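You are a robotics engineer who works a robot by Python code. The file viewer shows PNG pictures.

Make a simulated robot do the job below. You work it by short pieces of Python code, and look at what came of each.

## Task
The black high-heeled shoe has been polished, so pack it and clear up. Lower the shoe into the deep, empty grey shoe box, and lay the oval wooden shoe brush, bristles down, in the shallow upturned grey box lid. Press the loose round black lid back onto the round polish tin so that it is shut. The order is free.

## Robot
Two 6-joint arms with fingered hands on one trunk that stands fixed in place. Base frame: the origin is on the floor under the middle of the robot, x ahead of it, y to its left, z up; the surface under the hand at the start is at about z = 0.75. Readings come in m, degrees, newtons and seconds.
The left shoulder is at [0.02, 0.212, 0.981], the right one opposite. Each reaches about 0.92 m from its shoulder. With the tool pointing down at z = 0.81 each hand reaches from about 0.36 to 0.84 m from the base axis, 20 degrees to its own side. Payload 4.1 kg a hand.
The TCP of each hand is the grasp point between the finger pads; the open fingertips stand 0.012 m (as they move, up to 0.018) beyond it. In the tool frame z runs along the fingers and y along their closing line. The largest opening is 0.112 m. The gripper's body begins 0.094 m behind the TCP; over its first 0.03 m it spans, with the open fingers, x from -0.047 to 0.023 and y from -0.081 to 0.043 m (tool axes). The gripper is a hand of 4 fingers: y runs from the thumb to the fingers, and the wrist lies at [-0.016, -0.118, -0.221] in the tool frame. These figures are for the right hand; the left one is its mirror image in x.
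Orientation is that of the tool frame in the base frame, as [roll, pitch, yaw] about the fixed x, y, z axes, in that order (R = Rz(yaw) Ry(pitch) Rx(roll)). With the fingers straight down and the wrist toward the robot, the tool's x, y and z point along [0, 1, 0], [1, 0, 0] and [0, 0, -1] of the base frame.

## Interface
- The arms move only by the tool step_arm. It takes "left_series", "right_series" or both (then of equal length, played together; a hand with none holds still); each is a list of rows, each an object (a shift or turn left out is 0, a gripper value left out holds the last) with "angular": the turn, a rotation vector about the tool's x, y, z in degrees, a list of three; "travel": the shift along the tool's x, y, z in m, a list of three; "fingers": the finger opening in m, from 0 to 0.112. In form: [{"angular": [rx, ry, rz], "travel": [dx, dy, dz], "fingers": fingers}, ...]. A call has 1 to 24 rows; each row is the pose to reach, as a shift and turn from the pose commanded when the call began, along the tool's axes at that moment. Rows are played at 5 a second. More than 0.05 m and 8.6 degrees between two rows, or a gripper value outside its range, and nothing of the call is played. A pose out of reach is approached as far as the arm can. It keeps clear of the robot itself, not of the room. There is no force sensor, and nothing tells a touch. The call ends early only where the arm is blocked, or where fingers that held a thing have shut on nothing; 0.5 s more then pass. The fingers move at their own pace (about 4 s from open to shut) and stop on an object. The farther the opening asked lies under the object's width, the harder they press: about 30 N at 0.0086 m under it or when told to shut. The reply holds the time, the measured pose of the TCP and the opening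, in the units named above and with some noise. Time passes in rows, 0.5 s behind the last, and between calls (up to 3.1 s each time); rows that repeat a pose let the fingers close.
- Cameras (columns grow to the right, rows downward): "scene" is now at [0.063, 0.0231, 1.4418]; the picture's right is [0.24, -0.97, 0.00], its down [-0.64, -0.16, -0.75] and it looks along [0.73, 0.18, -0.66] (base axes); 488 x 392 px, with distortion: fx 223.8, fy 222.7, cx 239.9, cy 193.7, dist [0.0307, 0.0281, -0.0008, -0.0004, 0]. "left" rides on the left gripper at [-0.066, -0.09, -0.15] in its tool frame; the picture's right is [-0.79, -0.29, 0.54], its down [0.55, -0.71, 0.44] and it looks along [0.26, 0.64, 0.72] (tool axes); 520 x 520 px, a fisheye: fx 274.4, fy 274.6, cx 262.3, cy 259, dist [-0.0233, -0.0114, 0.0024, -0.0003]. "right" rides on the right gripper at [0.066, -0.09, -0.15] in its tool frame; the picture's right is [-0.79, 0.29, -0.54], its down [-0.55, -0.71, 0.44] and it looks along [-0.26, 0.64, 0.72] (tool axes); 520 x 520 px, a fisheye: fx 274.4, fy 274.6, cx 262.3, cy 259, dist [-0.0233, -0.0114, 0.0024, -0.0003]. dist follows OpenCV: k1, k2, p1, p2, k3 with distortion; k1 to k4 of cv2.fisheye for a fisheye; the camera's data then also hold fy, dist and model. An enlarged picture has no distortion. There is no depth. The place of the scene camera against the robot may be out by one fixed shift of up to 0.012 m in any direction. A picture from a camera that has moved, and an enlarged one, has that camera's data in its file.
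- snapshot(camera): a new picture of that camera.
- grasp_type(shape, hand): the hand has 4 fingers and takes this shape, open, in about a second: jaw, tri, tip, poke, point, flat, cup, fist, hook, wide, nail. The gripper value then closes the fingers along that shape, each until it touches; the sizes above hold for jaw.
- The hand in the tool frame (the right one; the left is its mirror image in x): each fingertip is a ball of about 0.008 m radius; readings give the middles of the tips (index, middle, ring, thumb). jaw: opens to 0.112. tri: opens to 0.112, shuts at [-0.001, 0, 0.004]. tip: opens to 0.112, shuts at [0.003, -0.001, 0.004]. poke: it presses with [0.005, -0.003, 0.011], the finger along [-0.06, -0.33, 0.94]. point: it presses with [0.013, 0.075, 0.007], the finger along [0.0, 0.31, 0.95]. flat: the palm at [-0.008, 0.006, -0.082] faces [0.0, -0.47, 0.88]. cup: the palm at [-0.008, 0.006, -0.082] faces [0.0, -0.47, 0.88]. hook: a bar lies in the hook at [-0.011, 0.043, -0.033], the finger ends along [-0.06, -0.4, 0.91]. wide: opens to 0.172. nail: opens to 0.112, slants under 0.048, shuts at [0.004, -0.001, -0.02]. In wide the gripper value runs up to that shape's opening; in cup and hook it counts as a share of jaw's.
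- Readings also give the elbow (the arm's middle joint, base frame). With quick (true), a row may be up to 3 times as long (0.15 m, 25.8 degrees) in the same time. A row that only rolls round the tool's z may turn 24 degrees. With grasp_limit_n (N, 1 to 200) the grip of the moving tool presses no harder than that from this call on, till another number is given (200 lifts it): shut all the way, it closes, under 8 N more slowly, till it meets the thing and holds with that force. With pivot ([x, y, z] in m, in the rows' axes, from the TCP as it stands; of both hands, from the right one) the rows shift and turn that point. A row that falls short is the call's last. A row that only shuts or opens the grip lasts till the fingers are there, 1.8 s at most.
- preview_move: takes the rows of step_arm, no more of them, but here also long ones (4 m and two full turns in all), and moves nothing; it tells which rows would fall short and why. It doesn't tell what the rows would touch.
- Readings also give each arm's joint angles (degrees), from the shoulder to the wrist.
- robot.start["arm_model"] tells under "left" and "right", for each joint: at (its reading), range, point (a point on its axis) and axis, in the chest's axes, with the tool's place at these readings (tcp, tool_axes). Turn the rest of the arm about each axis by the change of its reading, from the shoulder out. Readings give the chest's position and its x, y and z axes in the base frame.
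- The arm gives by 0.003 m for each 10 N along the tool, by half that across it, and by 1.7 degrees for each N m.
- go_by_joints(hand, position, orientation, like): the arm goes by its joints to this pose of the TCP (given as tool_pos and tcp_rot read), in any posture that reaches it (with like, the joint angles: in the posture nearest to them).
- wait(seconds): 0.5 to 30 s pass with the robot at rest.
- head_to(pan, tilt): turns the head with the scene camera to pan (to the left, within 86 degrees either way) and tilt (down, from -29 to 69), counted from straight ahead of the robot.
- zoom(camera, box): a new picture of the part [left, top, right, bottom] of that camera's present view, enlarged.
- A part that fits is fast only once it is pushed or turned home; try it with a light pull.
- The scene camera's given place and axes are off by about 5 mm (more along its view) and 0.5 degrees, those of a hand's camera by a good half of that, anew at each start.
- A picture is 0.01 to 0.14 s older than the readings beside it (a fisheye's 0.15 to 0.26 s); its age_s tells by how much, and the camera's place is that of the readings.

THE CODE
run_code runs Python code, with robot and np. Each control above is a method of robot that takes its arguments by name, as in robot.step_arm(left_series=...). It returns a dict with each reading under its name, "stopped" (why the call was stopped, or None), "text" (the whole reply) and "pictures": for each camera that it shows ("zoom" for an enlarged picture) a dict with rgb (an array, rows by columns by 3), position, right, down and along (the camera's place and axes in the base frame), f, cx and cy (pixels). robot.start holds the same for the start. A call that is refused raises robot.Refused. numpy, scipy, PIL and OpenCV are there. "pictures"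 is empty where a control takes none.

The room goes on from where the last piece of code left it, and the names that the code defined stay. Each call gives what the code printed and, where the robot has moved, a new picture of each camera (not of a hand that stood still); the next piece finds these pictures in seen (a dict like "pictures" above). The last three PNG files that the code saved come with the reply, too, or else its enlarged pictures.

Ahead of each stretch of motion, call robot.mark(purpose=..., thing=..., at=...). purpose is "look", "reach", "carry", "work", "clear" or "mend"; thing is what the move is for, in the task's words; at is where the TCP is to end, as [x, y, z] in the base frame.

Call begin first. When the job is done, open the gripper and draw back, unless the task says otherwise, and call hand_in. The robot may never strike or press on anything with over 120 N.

Request:
begin()

```text
The code runs in /workdir/runs/start0.
time_s: 0.0
left_tool_pos: [0.3274, 0.3276, 1.1104]
left_tcp_rot: [179.9, 0.0, 108.7]
left_gripper_width: 0.1117
left_shape: jaw
left_fingertips: [[-0.0123, 0.0626, 0.0037], [0.0105, 0.0647, 0.0035], [0.0338, 0.064, -0.0005], [0.0, -0.0645, 0.0019]]
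left_joint angles: [-21.8, -21.8, 0.0, 127.9, -48.7, 57.5, 55.3]
left_elbow: [-0.0779, 0.3742, 1.3044]
right_tool_pos: [0.546, 0.0, 1.0483]
right_tcp_rot: [179.9, 0.0, 108.8]
right_gripper_width: 0.1115
right_shape: jaw
right_fingertips: [[0.0128, 0.0627, 0.0043], [-0.0109, 0.0642, 0.0036], [-0.0336, 0.0636, 0.0006], [-0.0002, -0.0638, 0.0014]]
right_joint angles: [-36.0, 28.3, 0.0, 95.8, -42.4, 37.3, 41.2]
right_elbow: [0.1893, -0.2027, 1.3144]
chest position: [-0.0008, -0.0001, 0.9819]
chest axes: [[1.0, 0.0, 0.0], [0.0, 1.0, 0.0], [0.0, 0.0, 1.0]]
head pan, tilt: [14.0, 41.3]
at 0 s; pictures: scene, right, left
```

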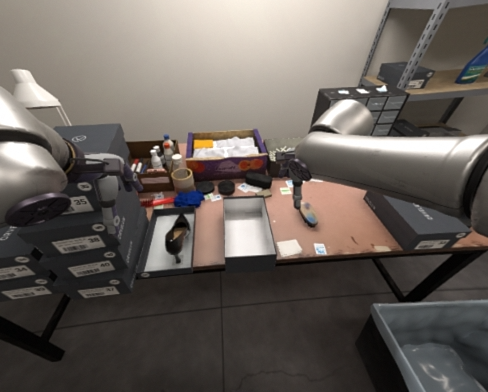

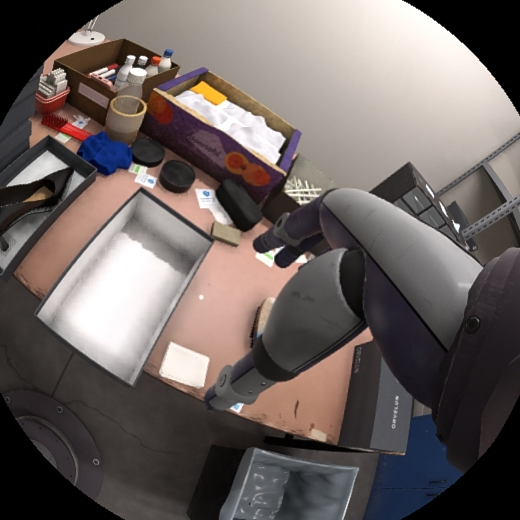

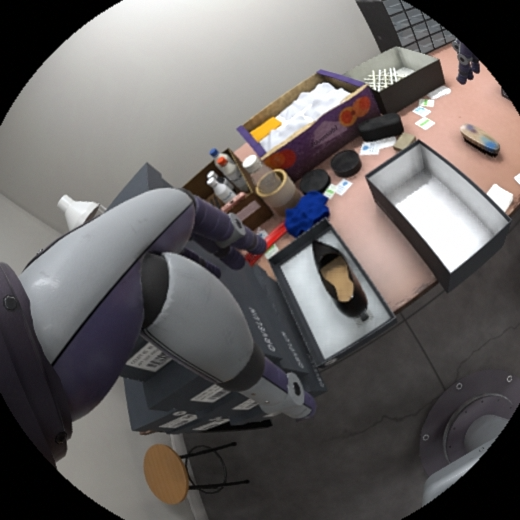

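```python
import numpy as np, cv2, json
from PIL import Image
print(robot.start.keys())
print(robot.start['arm_model'])
for k,v in robot.start['pictures'].items():
    print(k,{a:b for a,b in v.items() if a!='rgb'})
z1=robot.zoom(camera='scene',box=[130,170,290,290])
print(z1['text'])
z2=robot.zoom(camera='scene',box=[180,160,260,220])
z3=robot.zoom(camera='scene',box=[270,185,350,245])
print({a:b for a,b in z3['pictures']['zoom'].items() if a!='rgb'}, z3['pictures']['zoom']['rgb'].shape)
```

```text
dict_keys(['stopped', 'text', 'time_s', 'left_tool_pos', 'left_tcp_rot', 'left_gripper_width', 'left_shape', 'left_fingertips', 'left_joint angles', 'left_elbow', 'right_tool_pos', 'right_tcp_rot', 'right_gripper_width', 'right_shape', 'right_fingertips', 'right_joint angles', 'right_elbow', 'chest position', 'chest axes', 'head pan, tilt', 'pictures', 'arm_model'])
{'left': {'at': [-21.78, -21.75, 0.0, 127.95, -48.71, 57.51, 55.3], 'range': [[-129.0, 129.0], [-84.0, 118.0], [0.0, 0.0], [2.0, 147.0], [-164.0, 164.0], [-115.0, 115.0], [-172.0, 172.0]], 'point': [[0.02, 0.1566, -0.1514], [0.02, 0.2119, 0.0], [-0.0184, 0.2619, 0.0922], [-0.0768, 0.3714, 0.3242], [0.0128, 0.3412, 0.3456], [0.2106, 0.3059, 0.3499], [0.2505, 0.3194, 0.294]], 'axis': [[0.0, 0.3429, 0.9394], [0.3711, 0.8723, -0.3184], [0.0, 0.0, 0.0], [0.3711, 0.8723, -0.3184], [-0.8917, 0.4304, 0.1399], [0.4395, 0.75, 0.4944], [-0.57, -0.1925, 0.7988]], 'slides': [False, False, False, False, False, False, False], 'tcp': [0.3278, 0.3281, 0.1285], 'tool_axes': [[-0.3205, 0.9472, -0.0004], [0.9473, 0.3205, -0.0002], [-0.0001, -0.0005, -1.0]]}, 'right': {'at': [-36.02, 28.34, 0.0, 95.83, -42.42, 37.3, 41.16], 'range': [[-129.0, 129.0], [-84.0, 118.0], [0.0, 0.0], [2.0, 147.0], [-164.0, 164.0], [-115.0, 115.0], [-172.0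, 172.0]], 'point': [[0.02, -0.1566, -0.1514], [0.02, -0.2119, 0.0], [0.0629, -0.2163, 0.103], [0.1888, -0.2031, 0.3336], [0.2654, -0.1437, 0.3336], [0.4395, -0.0536, 0.2895], [0.4794, -0.04, 0.2336]], 'axis': [[0.0, 0.3429, -0.9394], [-0.5881, 0.7597, 0.2773], [0.0, 0.0, 0.0], [-0.5881, 0.7597, 0.2773], [0.6692, 0.6497, -0.3607], [-0.7406, 0.5429, -0.396], [0.5695, 0.1944, -0.7987]], 'slides': [False, False, False, False, False, False, False], 'tcp': [0.546, 0.0002, 0.0681], 'tool_axes': [[-0.3228, 0.9465, 0.0001], [0.9465, 0.3228, 0.0], [-0.0001, 0.0001, -1.0]]}}
scene {'position': array([0.063 , 0.0231, 1.4418]), 'right': array([ 0.2416, -0.9704,  0.    ]), 'down': array([-0.6403, -0.1594, -0.7514]), 'along': array([ 0.7292,  0.1816, -0.6598]), 'f': 223.8, 'cx': 239.9, 'cy': 193.7, 'fy': 222.7, 'dist': array([ 0.0307,  0.0281, -0.0008, -0.0004,  0.    ]), 'model': 'radial', 'age_s': 0.047}
right {'position': array([0.4381, 0.0337, 1.1982]), 'right': array([ 0.5272, -0.6576,  0.5383]), 'down': array([-0.4934, -0.7526, -0.4361]), 'along': array([ 0.6918, -0.0356, -0.7211]), 'f': 274.4, 'cx': 262.3, 'cy': 259.0, 'fy': 274.6, 'dist': array([-0.0233, -0.0114,  0.0024, -0.0003]), 'model': 'fisheye', 'age_s': 0.212}
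left {'position': array([0.2638, 0.2348, 1.2598]), 'right': array([-0.0169, -0.8433, -0.5371]), 'down': array([-0.8505,  0.2945, -0.4357]), 'along': array([ 0.5257,  0.4495, -0.7222]), 'f': 274.4, 'cx': 262.3, 'cy': 259.0, 'fy': 274.6, 'dist': array([-0.0233, -0.0114,  0.0024, -0.0003]), 'model': 'fisheye', 'age_s': 0.211}
3.07 times; it has an f, cx and cy of its own
{'position': array([0.063 , 0.0231, 1.4418]), 'right': array([ 0.2416, -0.9704,  0.    ]), 'down': array([-0.6403, -0.1594, -0.7514]), 'along': array([ 0.7292,  0.1816, -0.6598]), 'f': 1380.7, 'cx': -185.7, 'cy': 64.0, 'age_s': 0.047} (392, 488, 3)
at 0 s; pictures: 002_zoom.png, 003_zoom.png, 004_zoom.png
```

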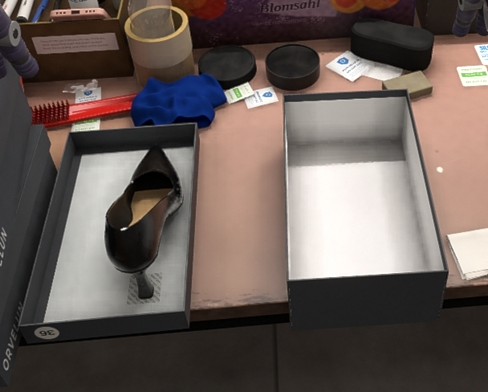

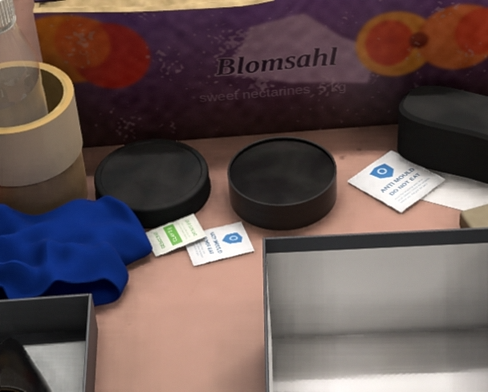

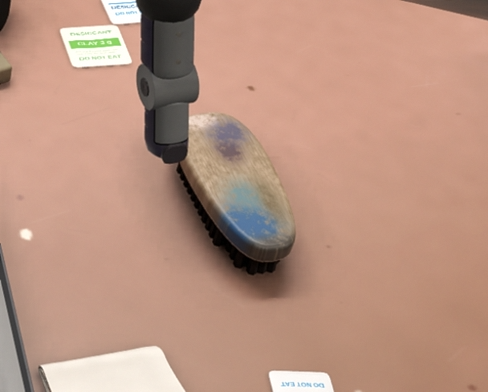

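```python
from scipy.spatial.transform import Rotation as Rot
def ray(p,u,v):
    m=p.get('model')
    K=np.array([[p['f'],0,p['cx']],[0,p.get('fy',p['f']),p['cy']],[0,0,1.]])
    pt=np.array([[[u,v]]],float)
    if m=='fisheye': x,y=cv2.fisheye.undistortPoints(pt,K,np.array(p['dist'],float))[0,0]
    elif m=='radial': x,y=cv2.undistortPoints(pt,K,np.array(p['dist'],float))[0,0]
    else: x,y=(u-K[0,2])/K[0,0],(v-K[1,2])/K[1,1]
    d=x*np.array(p['right'])+y*np.array(p['down'])+np.array(p['along'])
    return np.array(p['position'],float),d/np.linalg.norm(d)
def onz(p,u,v,z):
    o,d=ray(p,u,v); return o+d*(z-o[2])/d[2]
def proj(p,P):
    P=np.atleast_2d(np.array(P,float))-p['position']
    c=np.stack([P@p['right'],P@p['down'],P@p['along']],1)
    K=np.array([[p['f'],0,p['cx']],[0,p.get('fy',p['f']),p['cy']],[0,0,1.]])
    m=p.get('model')
    if m=='fisheye':
        r=np.hypot(c[:,0],c[:,1]); th=np.arctan2(r,c[:,2]); k=p['dist']
        td=th*(1+k[0]*th**2+k[1]*th**4+k[2]*th**6+k[3]*th**8)
        return np.stack([K[0,0]*td*c[:,0]/r+K[0,2],K[1,1]*td*c[:,1]/r+K[1,2]],1)
    if m=='radial': return cv2.projectPoints(c,np.zeros(3),np.zeros(3),K,np.array(p['dist'],float))[0][:,0]
    return np.stack([K[0,0]*c[:,0]/c[:,2]+K[0,2],K[1,1]*c[:,1]/c[:,2]+K[1,2]],1)
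def tri(*obs):
    A=np.zeros((3,3));b=np.zeros(3);rs=[]
    for p,u,v in obs:
        o,d=ray(p,u,v);M=np.eye(3)-np.outer(d,d);A+=M;b+=M@o;rs.append((o,M))
    X=np.linalg.solve(A,b)
    return X.round(4),[round(float(np.linalg.norm(M@(X-o))),4) for o,M in rs]
def Z(cam,box): return robot.zoom(camera=cam,box=box)['pictures']['zoom']
def save(p,name,s=2,grid=0,gamma=1.0,pts=None):
    im=(p['rgb'] if isinstance(p,dict) else p).astype(np.float32)/255
    im=(np.clip(im,0,1)**gamma*255).astype(np.uint8)
    im=cv2.resize(im,None,fx=s,fy=s,interpolation=cv2.INTER_CUBIC)
    if pts is not None:
        for u,v in pts:
            if abs(u)<1e4 and abs(v)<1e4: cv2.circle(im,(int((u+.5)*s),int((v+.5)*s)),2,(0,255,0),-1)
    Image.fromarray(im).save(name)
np.set_printoptions(precision=4,suppress=True)
S1=z1['pictures']['zoom'];S2=z2['pictures']['zoom'];S3=z3['pictures']['zoom']
R1=Z('right',[115,125,205,215]); save(R1,'R1.png',gamma=.6)
L1=Z('left',[285,130,375,220]); save(L1,'L1.png',gamma=.6)
save(S2,'S2.png',gamma=.6)
```

```text
at 0 s; pictures: R1.png, L1.png, S2.png
```

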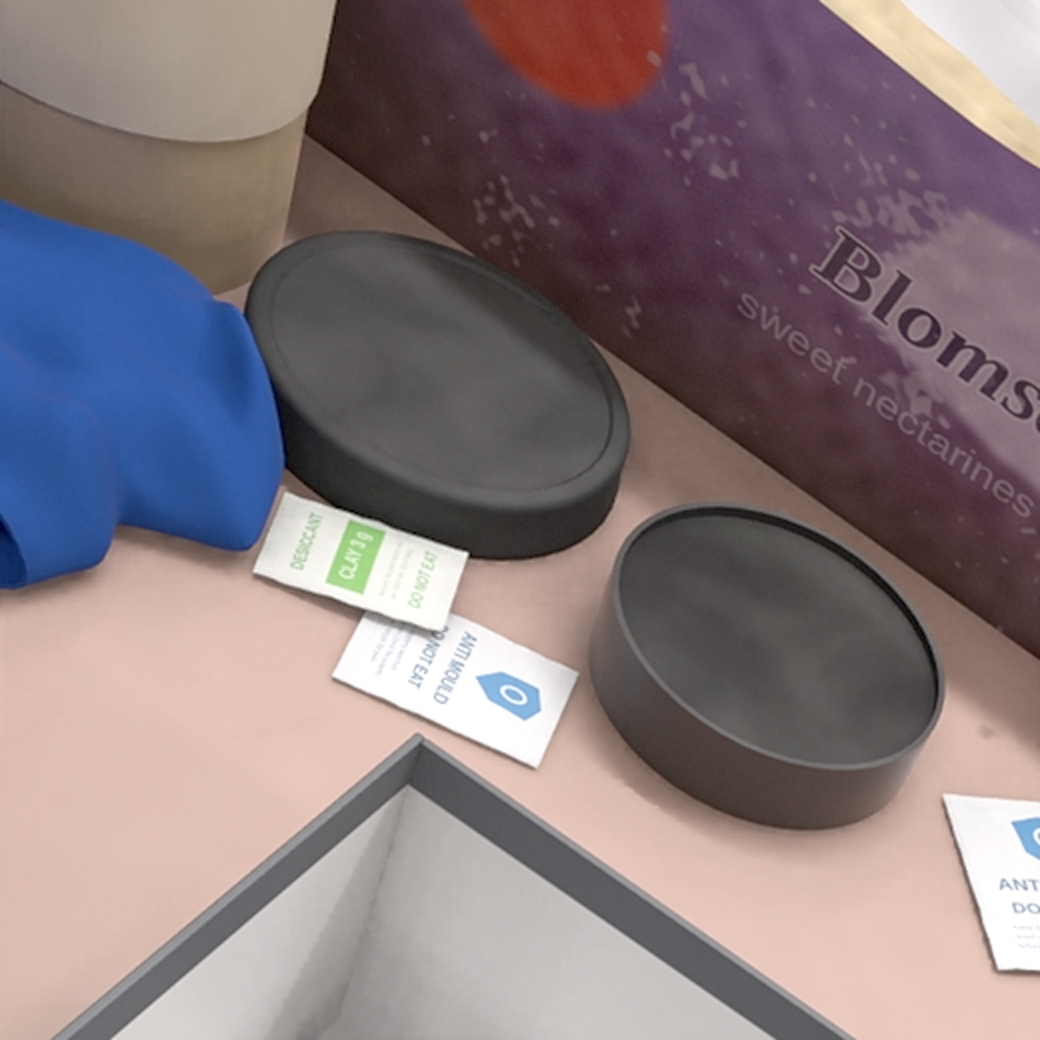

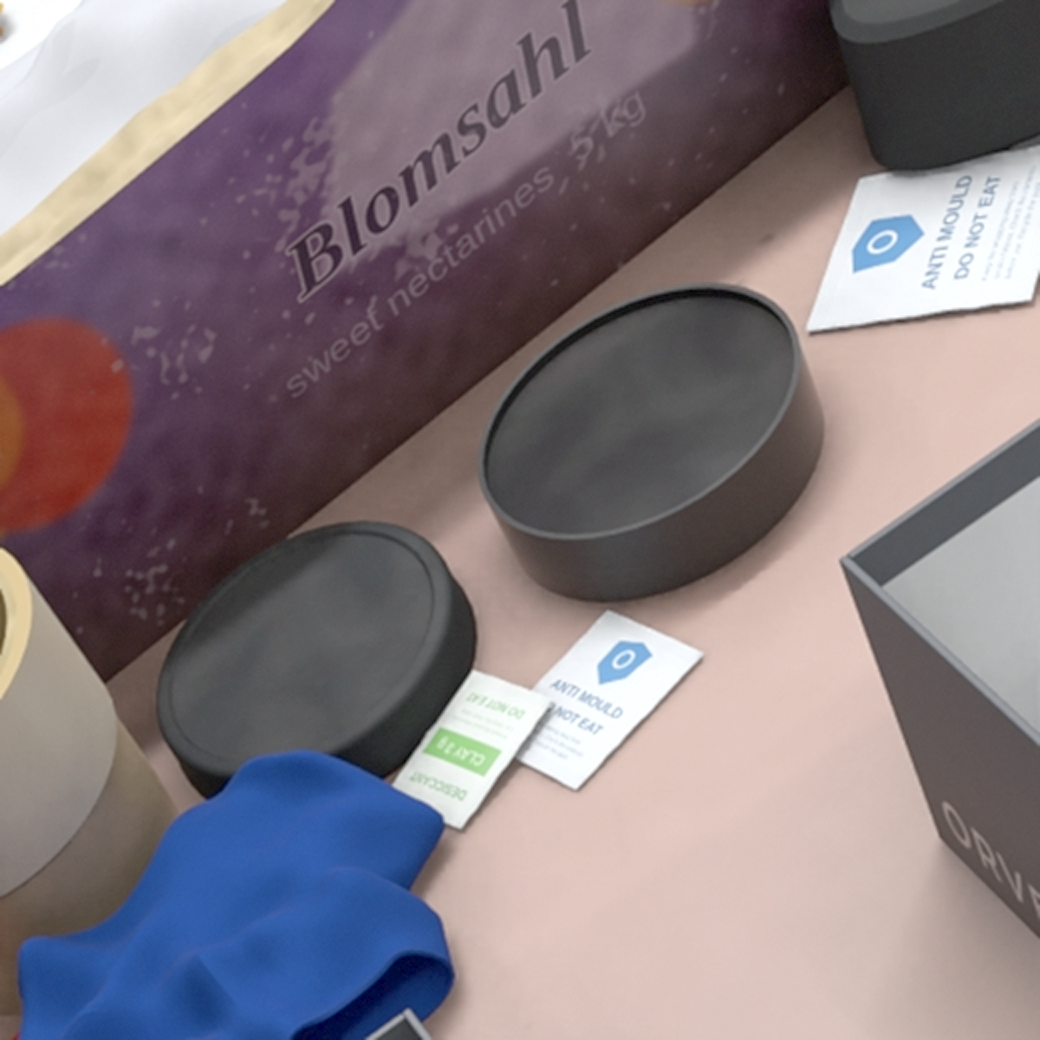

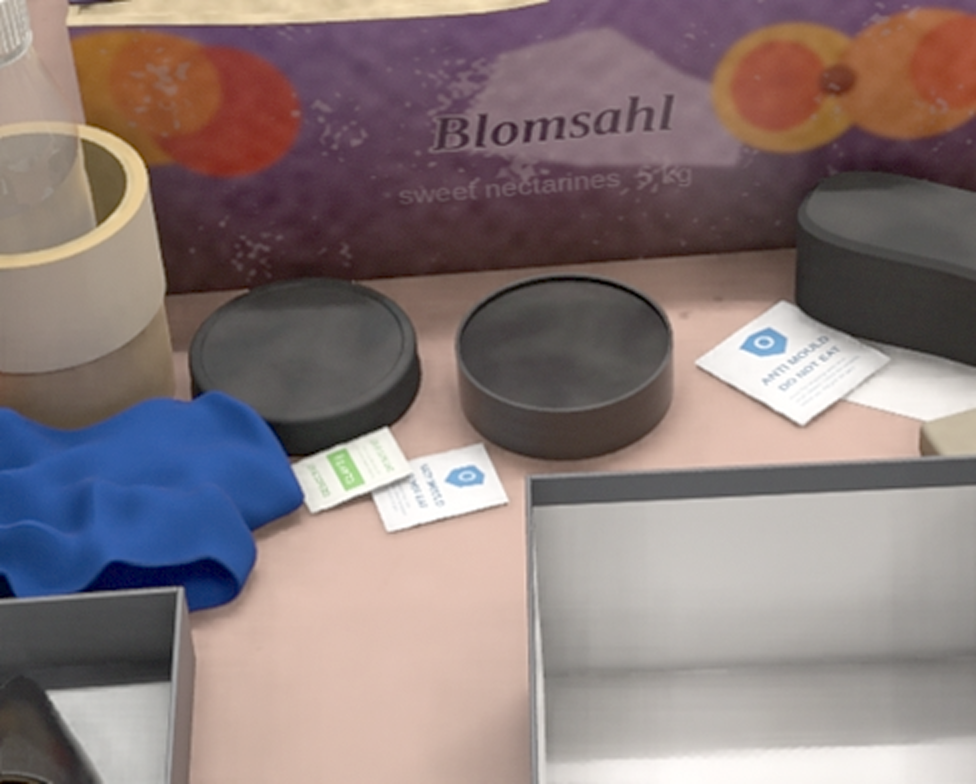

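```python
def h(p,u,v): return (p,u/2-.25,v/2-.25)
print('shield',tri(h(R1,513,695),h(L1,623,660),h(S2,466,476)))
print('corner',tri(h(R1,537,768),h(L1,703,655),h(S2,508,502)))
print('corner',tri(h(R1,332,677),h(L1,577,790),h(S2,388,531)))
print('boxtop',tri(h(R1,419,735),h(L1,842,560),h(S2,527,477)))
print('am',tri(h(R1,943,795),h(L1,808,331),h(S2,696,361)))
print('B',tri(h(R1,812,272),h(L1,298,300),h(S2,433,151)))
R2=Z('right',[0,130,150,280]); save(R2,'R2.png',gamma=.6)
L2=Z('left',[260,215,410,365]); save(L2,'L2.png',gamma=.6)
S4=Z('scene',[125,200,225,280]); save(S4,'S4.png',gamma=.6)
```

```text
shield (array([0.7595, 0.2942, 0.7664]), [0.0033, 0.0016, 0.0047])
corner (array([0.7518, 0.276 , 0.7648]), [0.003, 0.0016, 0.0043])
corner (array([0.7268, 0.3129, 0.7643]), [0.0031, 0.002, 0.0048])
boxtop (array([0.6721, 0.2393, 0.8553]), [0.0028, 0.0016, 0.0042])
am (array([0.8399, 0.2296, 0.7685]), [0.0035, 0.0018, 0.0049])
B (array([0.8762, 0.3432, 0.8214]), [0.0049, 0.0008, 0.0057])
at 0 s; pictures: R2.png, L2.png, S4.png
```

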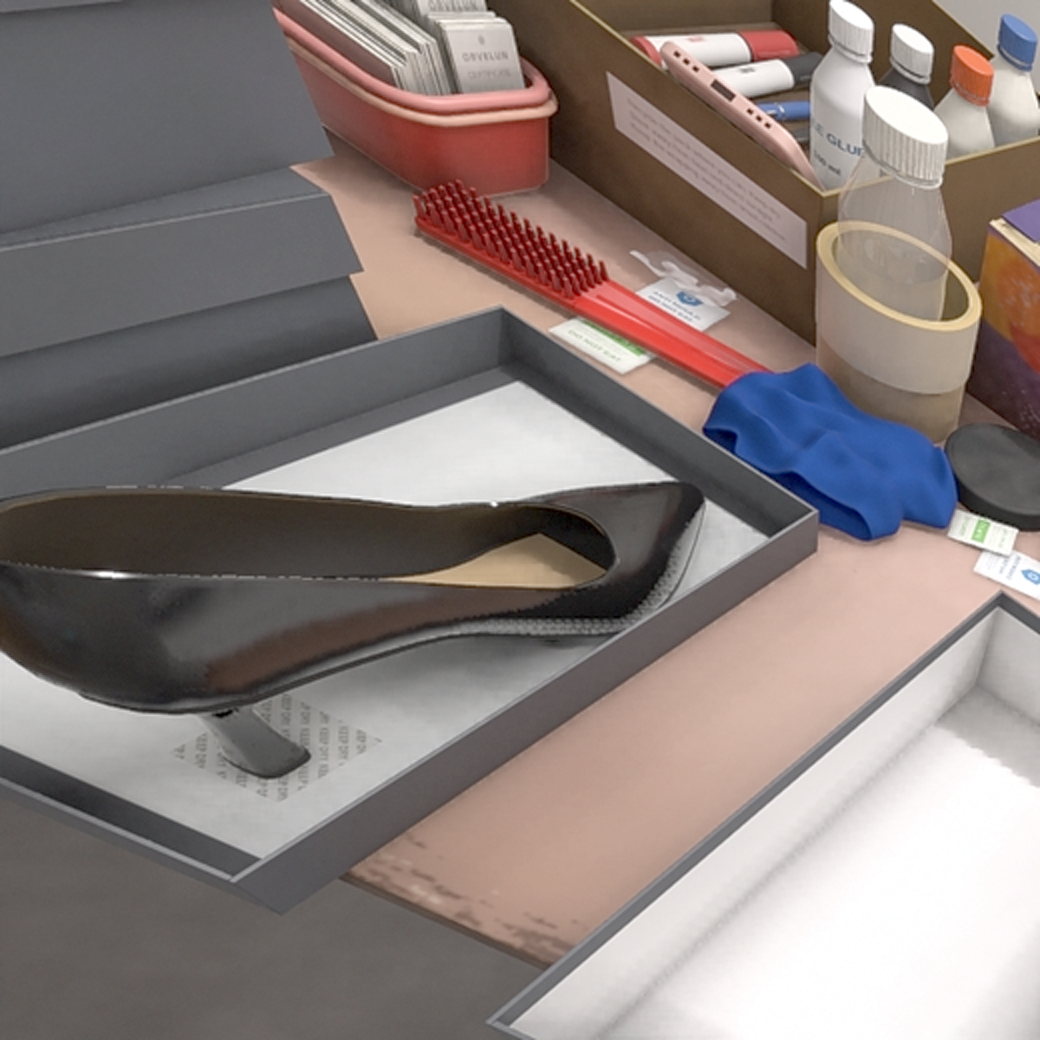

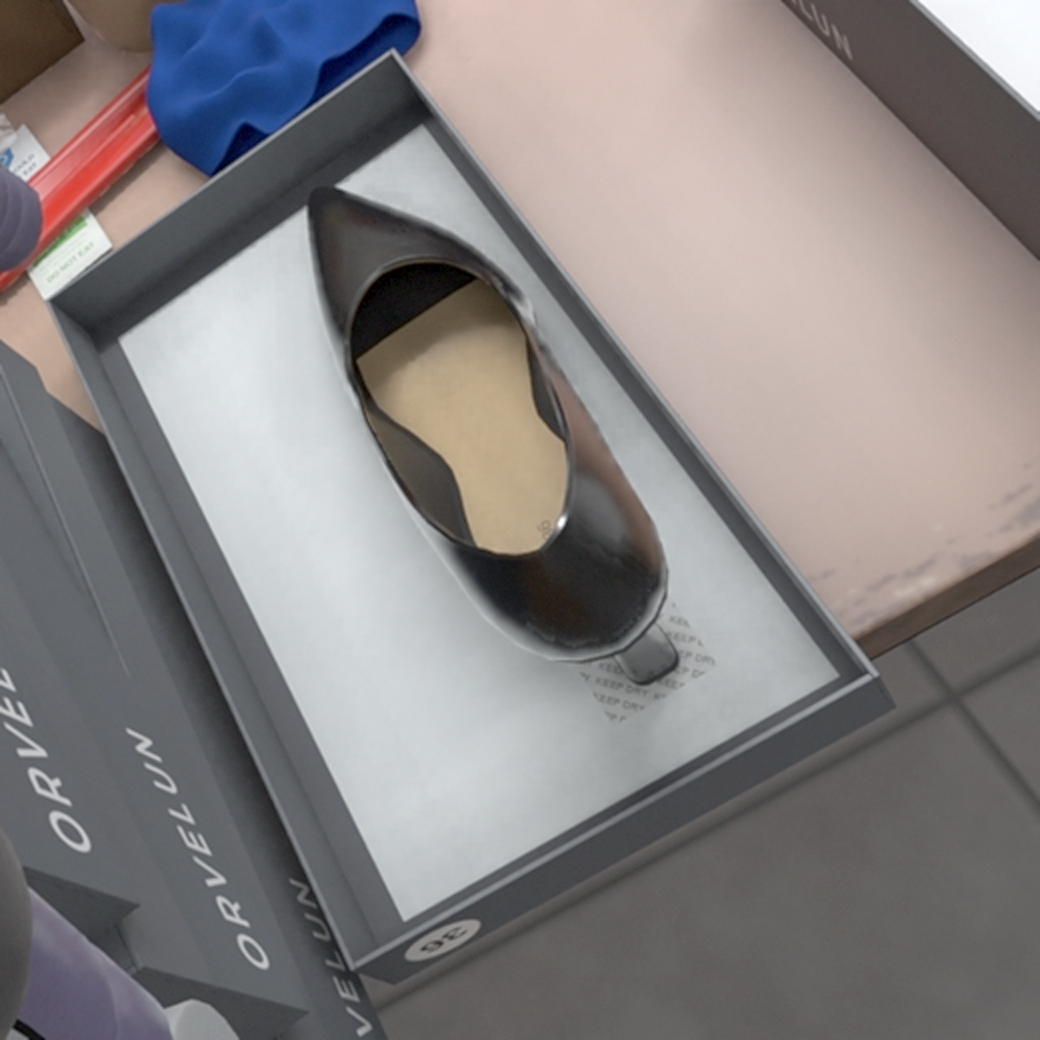

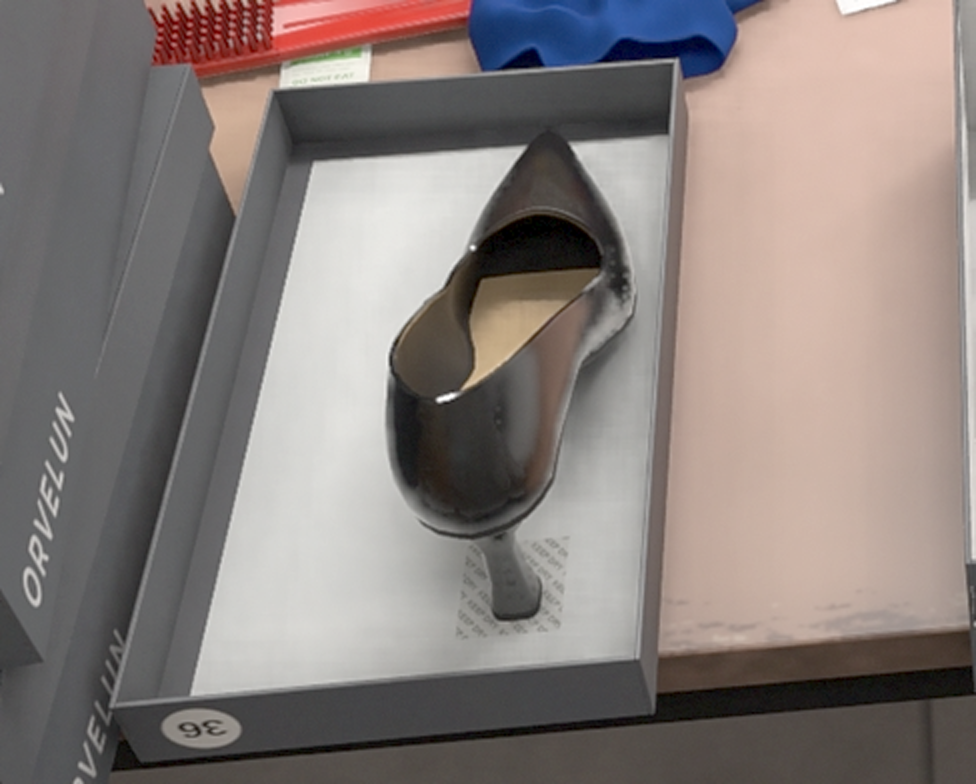

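```python
R3=Z('right',[20,180,230,390]); save(R3,'R3.png',gamma=.7)
L3=Z('left',[360,115,520,295]); save(L3,'L3.png',gamma=.7)
S5=Z('scene',[210,185,330,280]); save(S5,'S5.png',gamma=.7)
```

```text
at 0 s; pictures: R3.png, L3.png, S5.png
```

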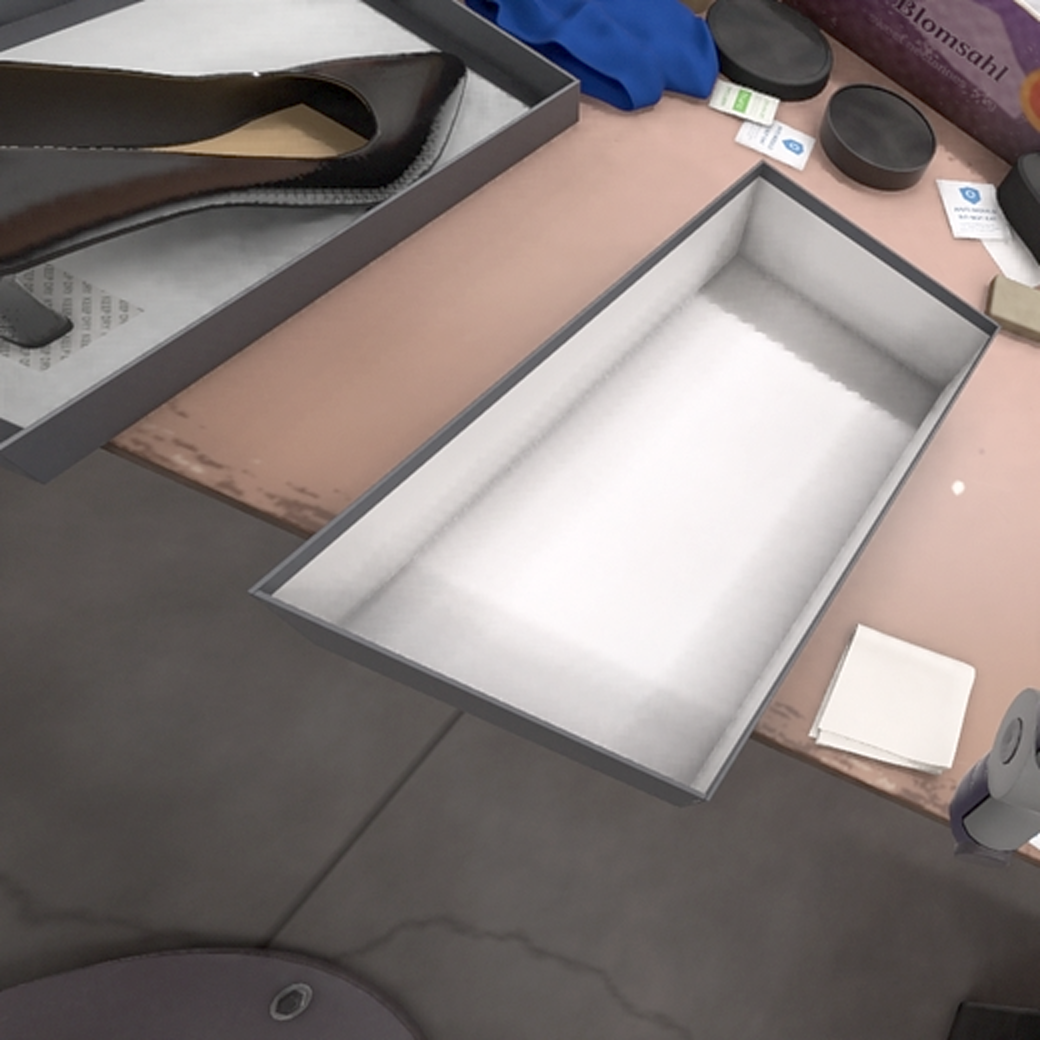

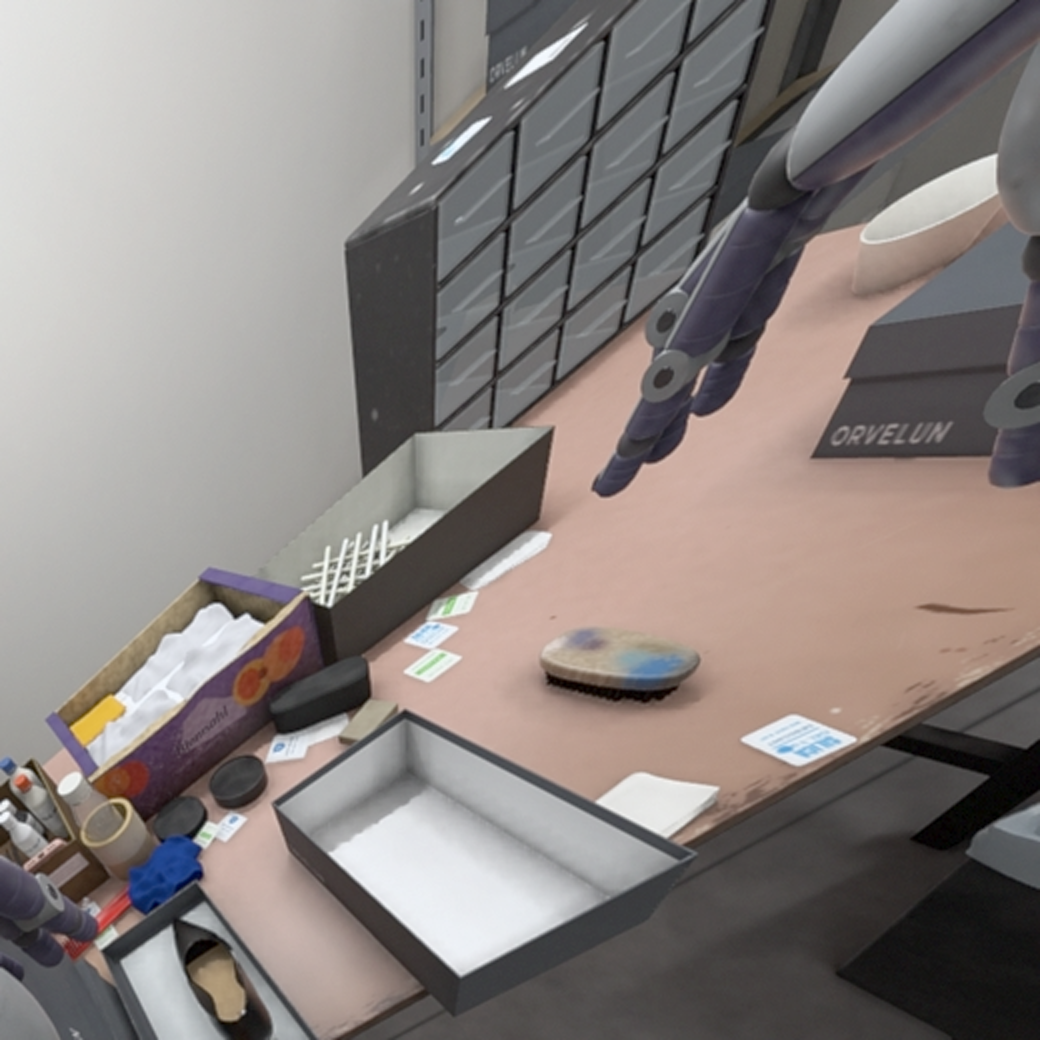

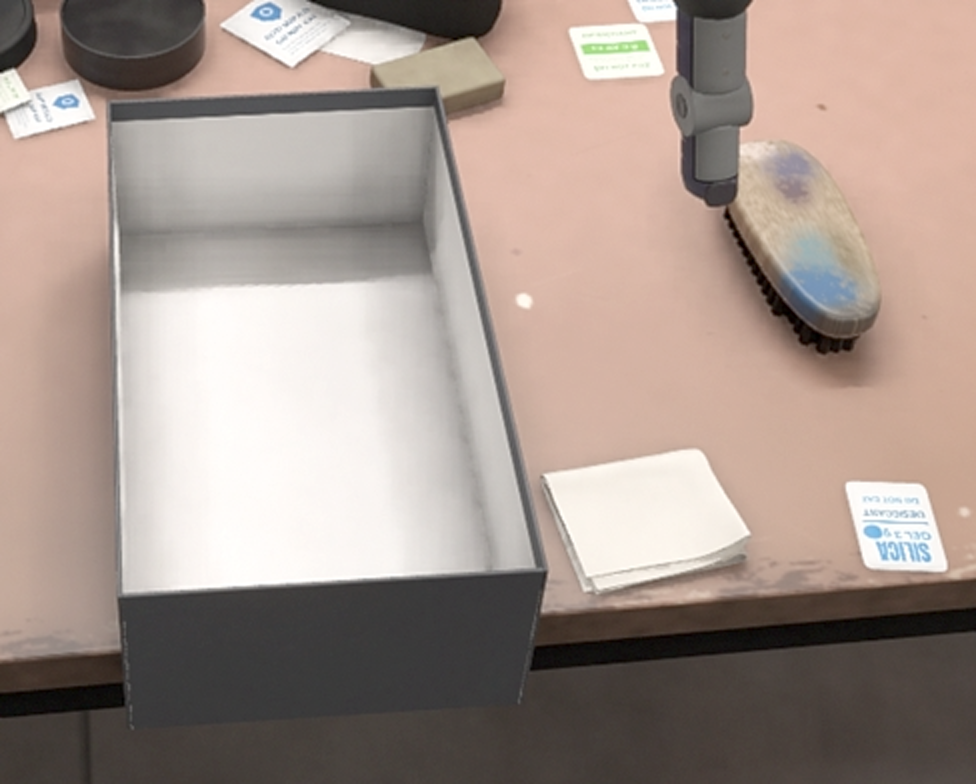

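```python
from scipy.optimize import least_squares
for p in (S1,S2,S3,S4,S5): p['cam']='scene'
for p in (R1,R2,R3): p['cam']='right'
for p in (L1,L2,L3): p['cam']='left'
F={
'shield':[h(R1,513,695),h(L1,623,660),h(S2,466,476)],
'c1':[h(R1,537,768),h(L1,703,655),h(S2,508,502)],
'c2':[h(R1,332,677),h(L1,577,790),h(S2,388,531)],
'boxFL':[h(R1,419,735),h(L1,842,560),h(S2,527,477)],
'am':[h(R1,943,795),h(L1,808,331),h(S2,696,361)],
'B':[h(R1,812,272),h(L1,298,300),h(S2,433,151)],
'boxFR':[h(R3,999,327),h(L3,404,710),h(S5,438,87)],
'boxNL':[h(R3,249,592),h(L3,459,980),h(S5,118,598)],
'boxNR':[h(R3,709,800),h(L3,696,854),h(S5,546,571)],
'lidFR':[h(R2,818,513),h(L2,393,50),h(S4,677,59)],
'lidFL':[h(R2,500,306),h(L2,47,299),h(S4,274,90)],
'lidNR':[h(R2,231,882),h(L2,877,675),h(S4,640,659)],
'lidNRb':[h(R2,281,913),h(L2,895,706),h(S4,655,713)],
'lidNL':[h(L2,353,968),h(S4,111,707)],
'paperFL':[h(R2,519,381),h(L2,118,339),h(S4,313,161)],
'spot':[h(R3,958,487),h(S5,524,300)],
'clothFL':[h(R3,860,625),h(S5,543,474)],
'clothNR':[h(R3,951,765),h(S5,750,535),h(L3,718,787)],
'boxNLb':[h(L3,454,1016),h(S5,131,728)],
}
CAL={c:np.zeros(6) for c in('scene','left','right')}
def cor(p,cal=None):
    c=(cal or CAL)[p['cam']]
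    A=np.stack([p['right'],p['down'],p['along']],1)
    q=dict(p); q['position']=np.array(p['position'])+A@c[:3]
    A2=A@Rot.from_rotvec(c[3:]).as_matrix()
    q['right'],q['down'],q['along']=A2.T
    return q
def BA(F,extra=None):
    names=list(F)
    X0=np.concatenate([np.zeros(18)]+[tri(*F[n])[0] for n in names])
    def res(x):
        cal={'scene':x[:6],'left':x[6:12],'right':x[12:18]}
        r=[x[:3]/.007,x[3:6]/np.radians(.4),x[6:9]/.0025,x[9:12]/np.radians(.25),x[12:15]/.0025,x[15:18]/np.radians(.25)]
        P={n:x[18+3*i:21+3*i] for i,n in enumerate(names)}
        for n in names:
            for p,u,v in F[n]: r.append((proj(cor(p,cal),P[n])[0]-[u,v])/.7)
        if extra: r.append(np.array(extra(P)))
        return np.concatenate(r)
    s=least_squares(res,X0,x_scale=.01)
    x=s.x
    return {'scene':x[:6],'left':x[6:12],'right':x[12:18]},{n:x[18+3*i:21+3*i] for i,n in enumerate(names)},s
def ex(P):
    return [(P['boxFL'][2]-P[k][2])/.0007 for k in('boxFR','boxNL','boxNR')]+[(P['lidFL'][2]-P[k][2])/.0007 for k in('lidFR','lidNL','lidNR')]+[(P['spot'][2]-P[k][2])/.001 for k in('lidNRb','boxNLb')]+[(P['spot'][2]+.001-P[k][2])/.001 for k in('c1','c2')]
CAL,P,s=BA(F,ex)
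print(s.cost,len(s.fun))
for c in CAL: print(c,CAL[c][:3],np.degrees(CAL[c][3:]))
for n in P: print(n,P[n])
```

```text
16.910288934368058 134
scene [0.0042 0.0033 0.0058] [-0.2245 -0.1646 -0.1474]
left [-0.0015  0.0009  0.0032] [-0.0531 -0.1285  0.1304]
right [ 0.0024  0.0014 -0.0028] [ 0.1022  0.2778 -0.1148]
shield [0.7742 0.3001 0.7477]
c1 [0.7664 0.2815 0.7459]
c2 [0.7396 0.3191 0.7464]
boxFL [0.6826 0.2432 0.8407]
am [0.8602 0.2344 0.7469]
B [0.8908 0.3495 0.8074]
boxFR [0.732  0.091  0.8407]
boxNL [0.4225 0.1579 0.8405]
boxNR [0.473  0.0052 0.8409]
lidFR [0.6627 0.3628 0.7806]
lidFL [0.6043 0.5201 0.7809]
lidNR [0.3983 0.2657 0.7809]
lidNRb [0.3987 0.2658 0.7458]
lidNL [0.3405 0.4238 0.781 ]
paperFL [0.5976 0.5066 0.7474]
spot [0.6918 0.0336 0.7454]
clothFL [0.5847 0.0109 0.7512]
clothNR [ 0.5679 -0.0797  0.7607]
boxNLb [0.4234 0.1572 0.7454]
at 0 s; pictures: none, as the robot has not moved
```

```python
def H(p,u,v): return (cor(p),u/2-.25,v/2-.25)
def circfit(obs,x0):
    def res(x):
        return [np.linalg.norm(onz(*o,x[2])[:2]-x[:2])-x[3] for o in obs]
    s=least_squares(res,x0); return s.x,np.abs(s.fun).max()
tinobs=[H(R1,*a) for a in[(611,590),(625,545),(715,502),(800,523),(880,580),(944,695),(915,748),(840,769),(750,750),(660,680)]]+[H(L1,*a) for a in[(479,470),(510,395),(600,318),(715,283),(780,307),(800,360),(760,445),(670,514),(570,541),(505,522)]]+[H(S2,*a) for a in[(456,345),(565,274),(673,340),(565,412)]]
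print('tin',circfit(tinobs,[.82,.28,.77,.04]))
print('tin bottom',[onz(*H(*a),.746) for a in[(S2,565,460),(R1,800,827),(R1,680,785),(L1,600,599),(L1,740,555)]])
lidobs=[H(R1,*a) for a in[(270,320),(290,270),(612,420),(590,465),(520,490),(430,475),(330,415),(560,325)]]+[H(L1,*a) for a in[(172,700),(200,625),(435,600),(400,540),(400,680),(200,752)]]+[H(S2,*a) for a in[(203,355),(404,345),(305,409)]]
print('lid inner ring',circfit(lidobs,[.8,.36,.765,.038]))
lidb=[onz(*H(*a),.746) for a in[(R1,500,558),(R1,580,540),(R1,612,505),(R1,290,475),(R1,330,505),(L1,475,660),(L1,385,778),(L1,203,795),(S2,300,455),(S2,400,420)]]
print(np.array(lidb))
s=least_squares(lambda x:[np.linalg.norm(p[:2]-x[:2])-x[2] for p in lidb],[.8,.36,.04]);print(s.x,s.fun)
print('crate bottom',[onz(*H(*a),.746) for a in[(R1,305,133),(R1,1038,657),(S2,168,294),(S2,790,249),(L1,110,680),(L1,845,90)]])
print('tape base',[onz(*H(*a),.746) for a in[(R1,220,294),(R1,270,268),(L1,175,815),(R2,940,440),(S2,60,428)]])
print('tape top',circfit([H(R2,*a) for a in[(817,245),(845,222),(981,305),(945,331),(870,310),(830,275)]]+[H(S2,*a) for a in[(150,175),(60,122),(20,267),(110,240)]]+[H(L1,30,610),H(L1,5,690)],[.79,.46,.85,.04]))
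print('cloth',[onz(*H(*a),.747) for a in[(R1,250,548),(R1,283,470),(L1,443,822),(S2,303,500)]], tri(H(R1,235,305),H(L1,290,752),H(S2,215,393)))
print('toe',tri(H(R2,697,487),H(L2,318,189),H(S4,549,131)))
print('throat',tri(H(R2,600,530),H(L2,395,265),H(S4,540,213)))
print('heel base',[onz(*H(*a),.748) for a in[(R2,268,776),(R2,310,757),(L2,640,684),(L2,677,664),(S4,495,617),(S4,538,613)]])
print('heel top back',tri(H(L2,520,556),H(S4,420,398)))
print('insole corner',tri(H(R2,540,534),H(L2,357,360),H(S4,482,278)))
print('brush',tri(H(L3,585,636),H(S5,792,168)),tri(H(L3,655,667),H(S5,820,285)))
print('brush ends',tri(H(L3,543,652),H(S5,765,141)),tri(H(L3,700,662),H(S5,848,325)))
```

```text
tin (array([0.8325, 0.2787, 0.771 , 0.0413]), np.float64(0.0014322233035770349))
tin bottom [array([0.7936, 0.2679, 0.746 ]), array([0.8161, 0.2423, 0.746 ]), array([0.7958, 0.2645, 0.746 ]), array([0.8001, 0.3019, 0.746 ]), array([0.7939, 0.2663, 0.746 ])]
lid inner ring (array([0.8132, 0.3783, 0.764 , 0.0385]), np.float64(0.0013929908809880154))
[[0.8003 0.3369 0.746 ]
 [0.8239 0.3358 0.746 ]
 [0.8401 0.3429 0.746 ]
 [0.7688 0.3724 0.746 ]
 [0.7718 0.3622 0.746 ]
 [0.7982 0.3367 0.746 ]
 [0.7707 0.3666 0.746 ]
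 [0.7931 0.4181 0.746 ]
 [0.7718 0.3658 0.746 ]
 [0.8001 0.3359 0.746 ]]
[0.8134 0.3787 0.0444] [-0.0007 -0.0002  0.0002  0.0006  0.0003  0.0002 -0.     -0.0001 -0.0008
  0.0004]
crate bottom [array([0.8448, 0.4681, 0.746 ]), array([0.9256, 0.2616, 0.746 ]), array([0.8504, 0.4526, 0.746 ]), array([0.9411, 0.2156, 0.746 ]), array([0.8542, 0.442 , 0.746 ]), array([0.9452, 0.2057, 0.746 ])]
tape base [array([0.7889, 0.4246, 0.746 ]), array([0.8061, 0.4297, 0.746 ]), array([0.7902, 0.4272, 0.746 ]), array([0.7942, 0.4274, 0.746 ]), array([0.7638, 0.4602, 0.746 ])]
tape top (array([0.7853, 0.4685, 0.8402, 0.0453]), np.float64(0.0019145699960712512))
cloth [array([0.7458, 0.3556, 0.747 ]), array([0.7675, 0.3734, 0.747 ]), array([0.7465, 0.3536, 0.747 ]), array([0.7475, 0.3552, 0.747 ])] (array([0.7515, 0.3816, 0.7907]), [0.0032, 0.0039, 0.004])
toe (array([0.625 , 0.4069, 0.7637]), [0.0004, 0.0008, 0.0008])
throat (array([0.5659, 0.3765, 0.7845]), [0.0019, 0.0017, 0.0031])
heel base [array([0.4216, 0.3216, 0.748 ]), array([0.4342, 0.3244, 0.748 ]), array([0.4172, 0.3323, 0.748 ]), array([0.4212, 0.3203, 0.748 ]), array([0.4176, 0.3337, 0.748 ]), array([0.4228, 0.3197, 0.748 ])]
heel top back (array([0.4126, 0.3284, 0.8826]), [0.0004, 0.0004])
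insole corner (array([0.5523, 0.4043, 0.7533]), [0.0003, 0.0001, 0.0004])
brush (array([ 0.7809, -0.0875,  0.7832]), [0.0006, 0.0006]) (array([ 0.7044, -0.1031,  0.781 ]), [0.0003, 0.0003])
brush ends (array([ 0.8271, -0.0774,  0.7513]), [0.0038, 0.0038]) (array([ 0.6754, -0.1145,  0.792 ]), [0.0031, 0.0031])
at 0 s; pictures: none, as the robot has not moved
```

```python
S6=Z('scene',[0,110,200,310]); S6['cam']='scene'; save(S6,'S6.png',gamma=.7)
R4=Z('right',[0,165,90,255]);R4['cam']='right'; save(R4,'R4.png',gamma=.6)
L4=Z('left',[100,150,400,450]);L4['cam']='left'; save(L4,'L4.png',gamma=.7)
```

```text
at 0 s; pictures: S6.png, R4.png, L4.png
```

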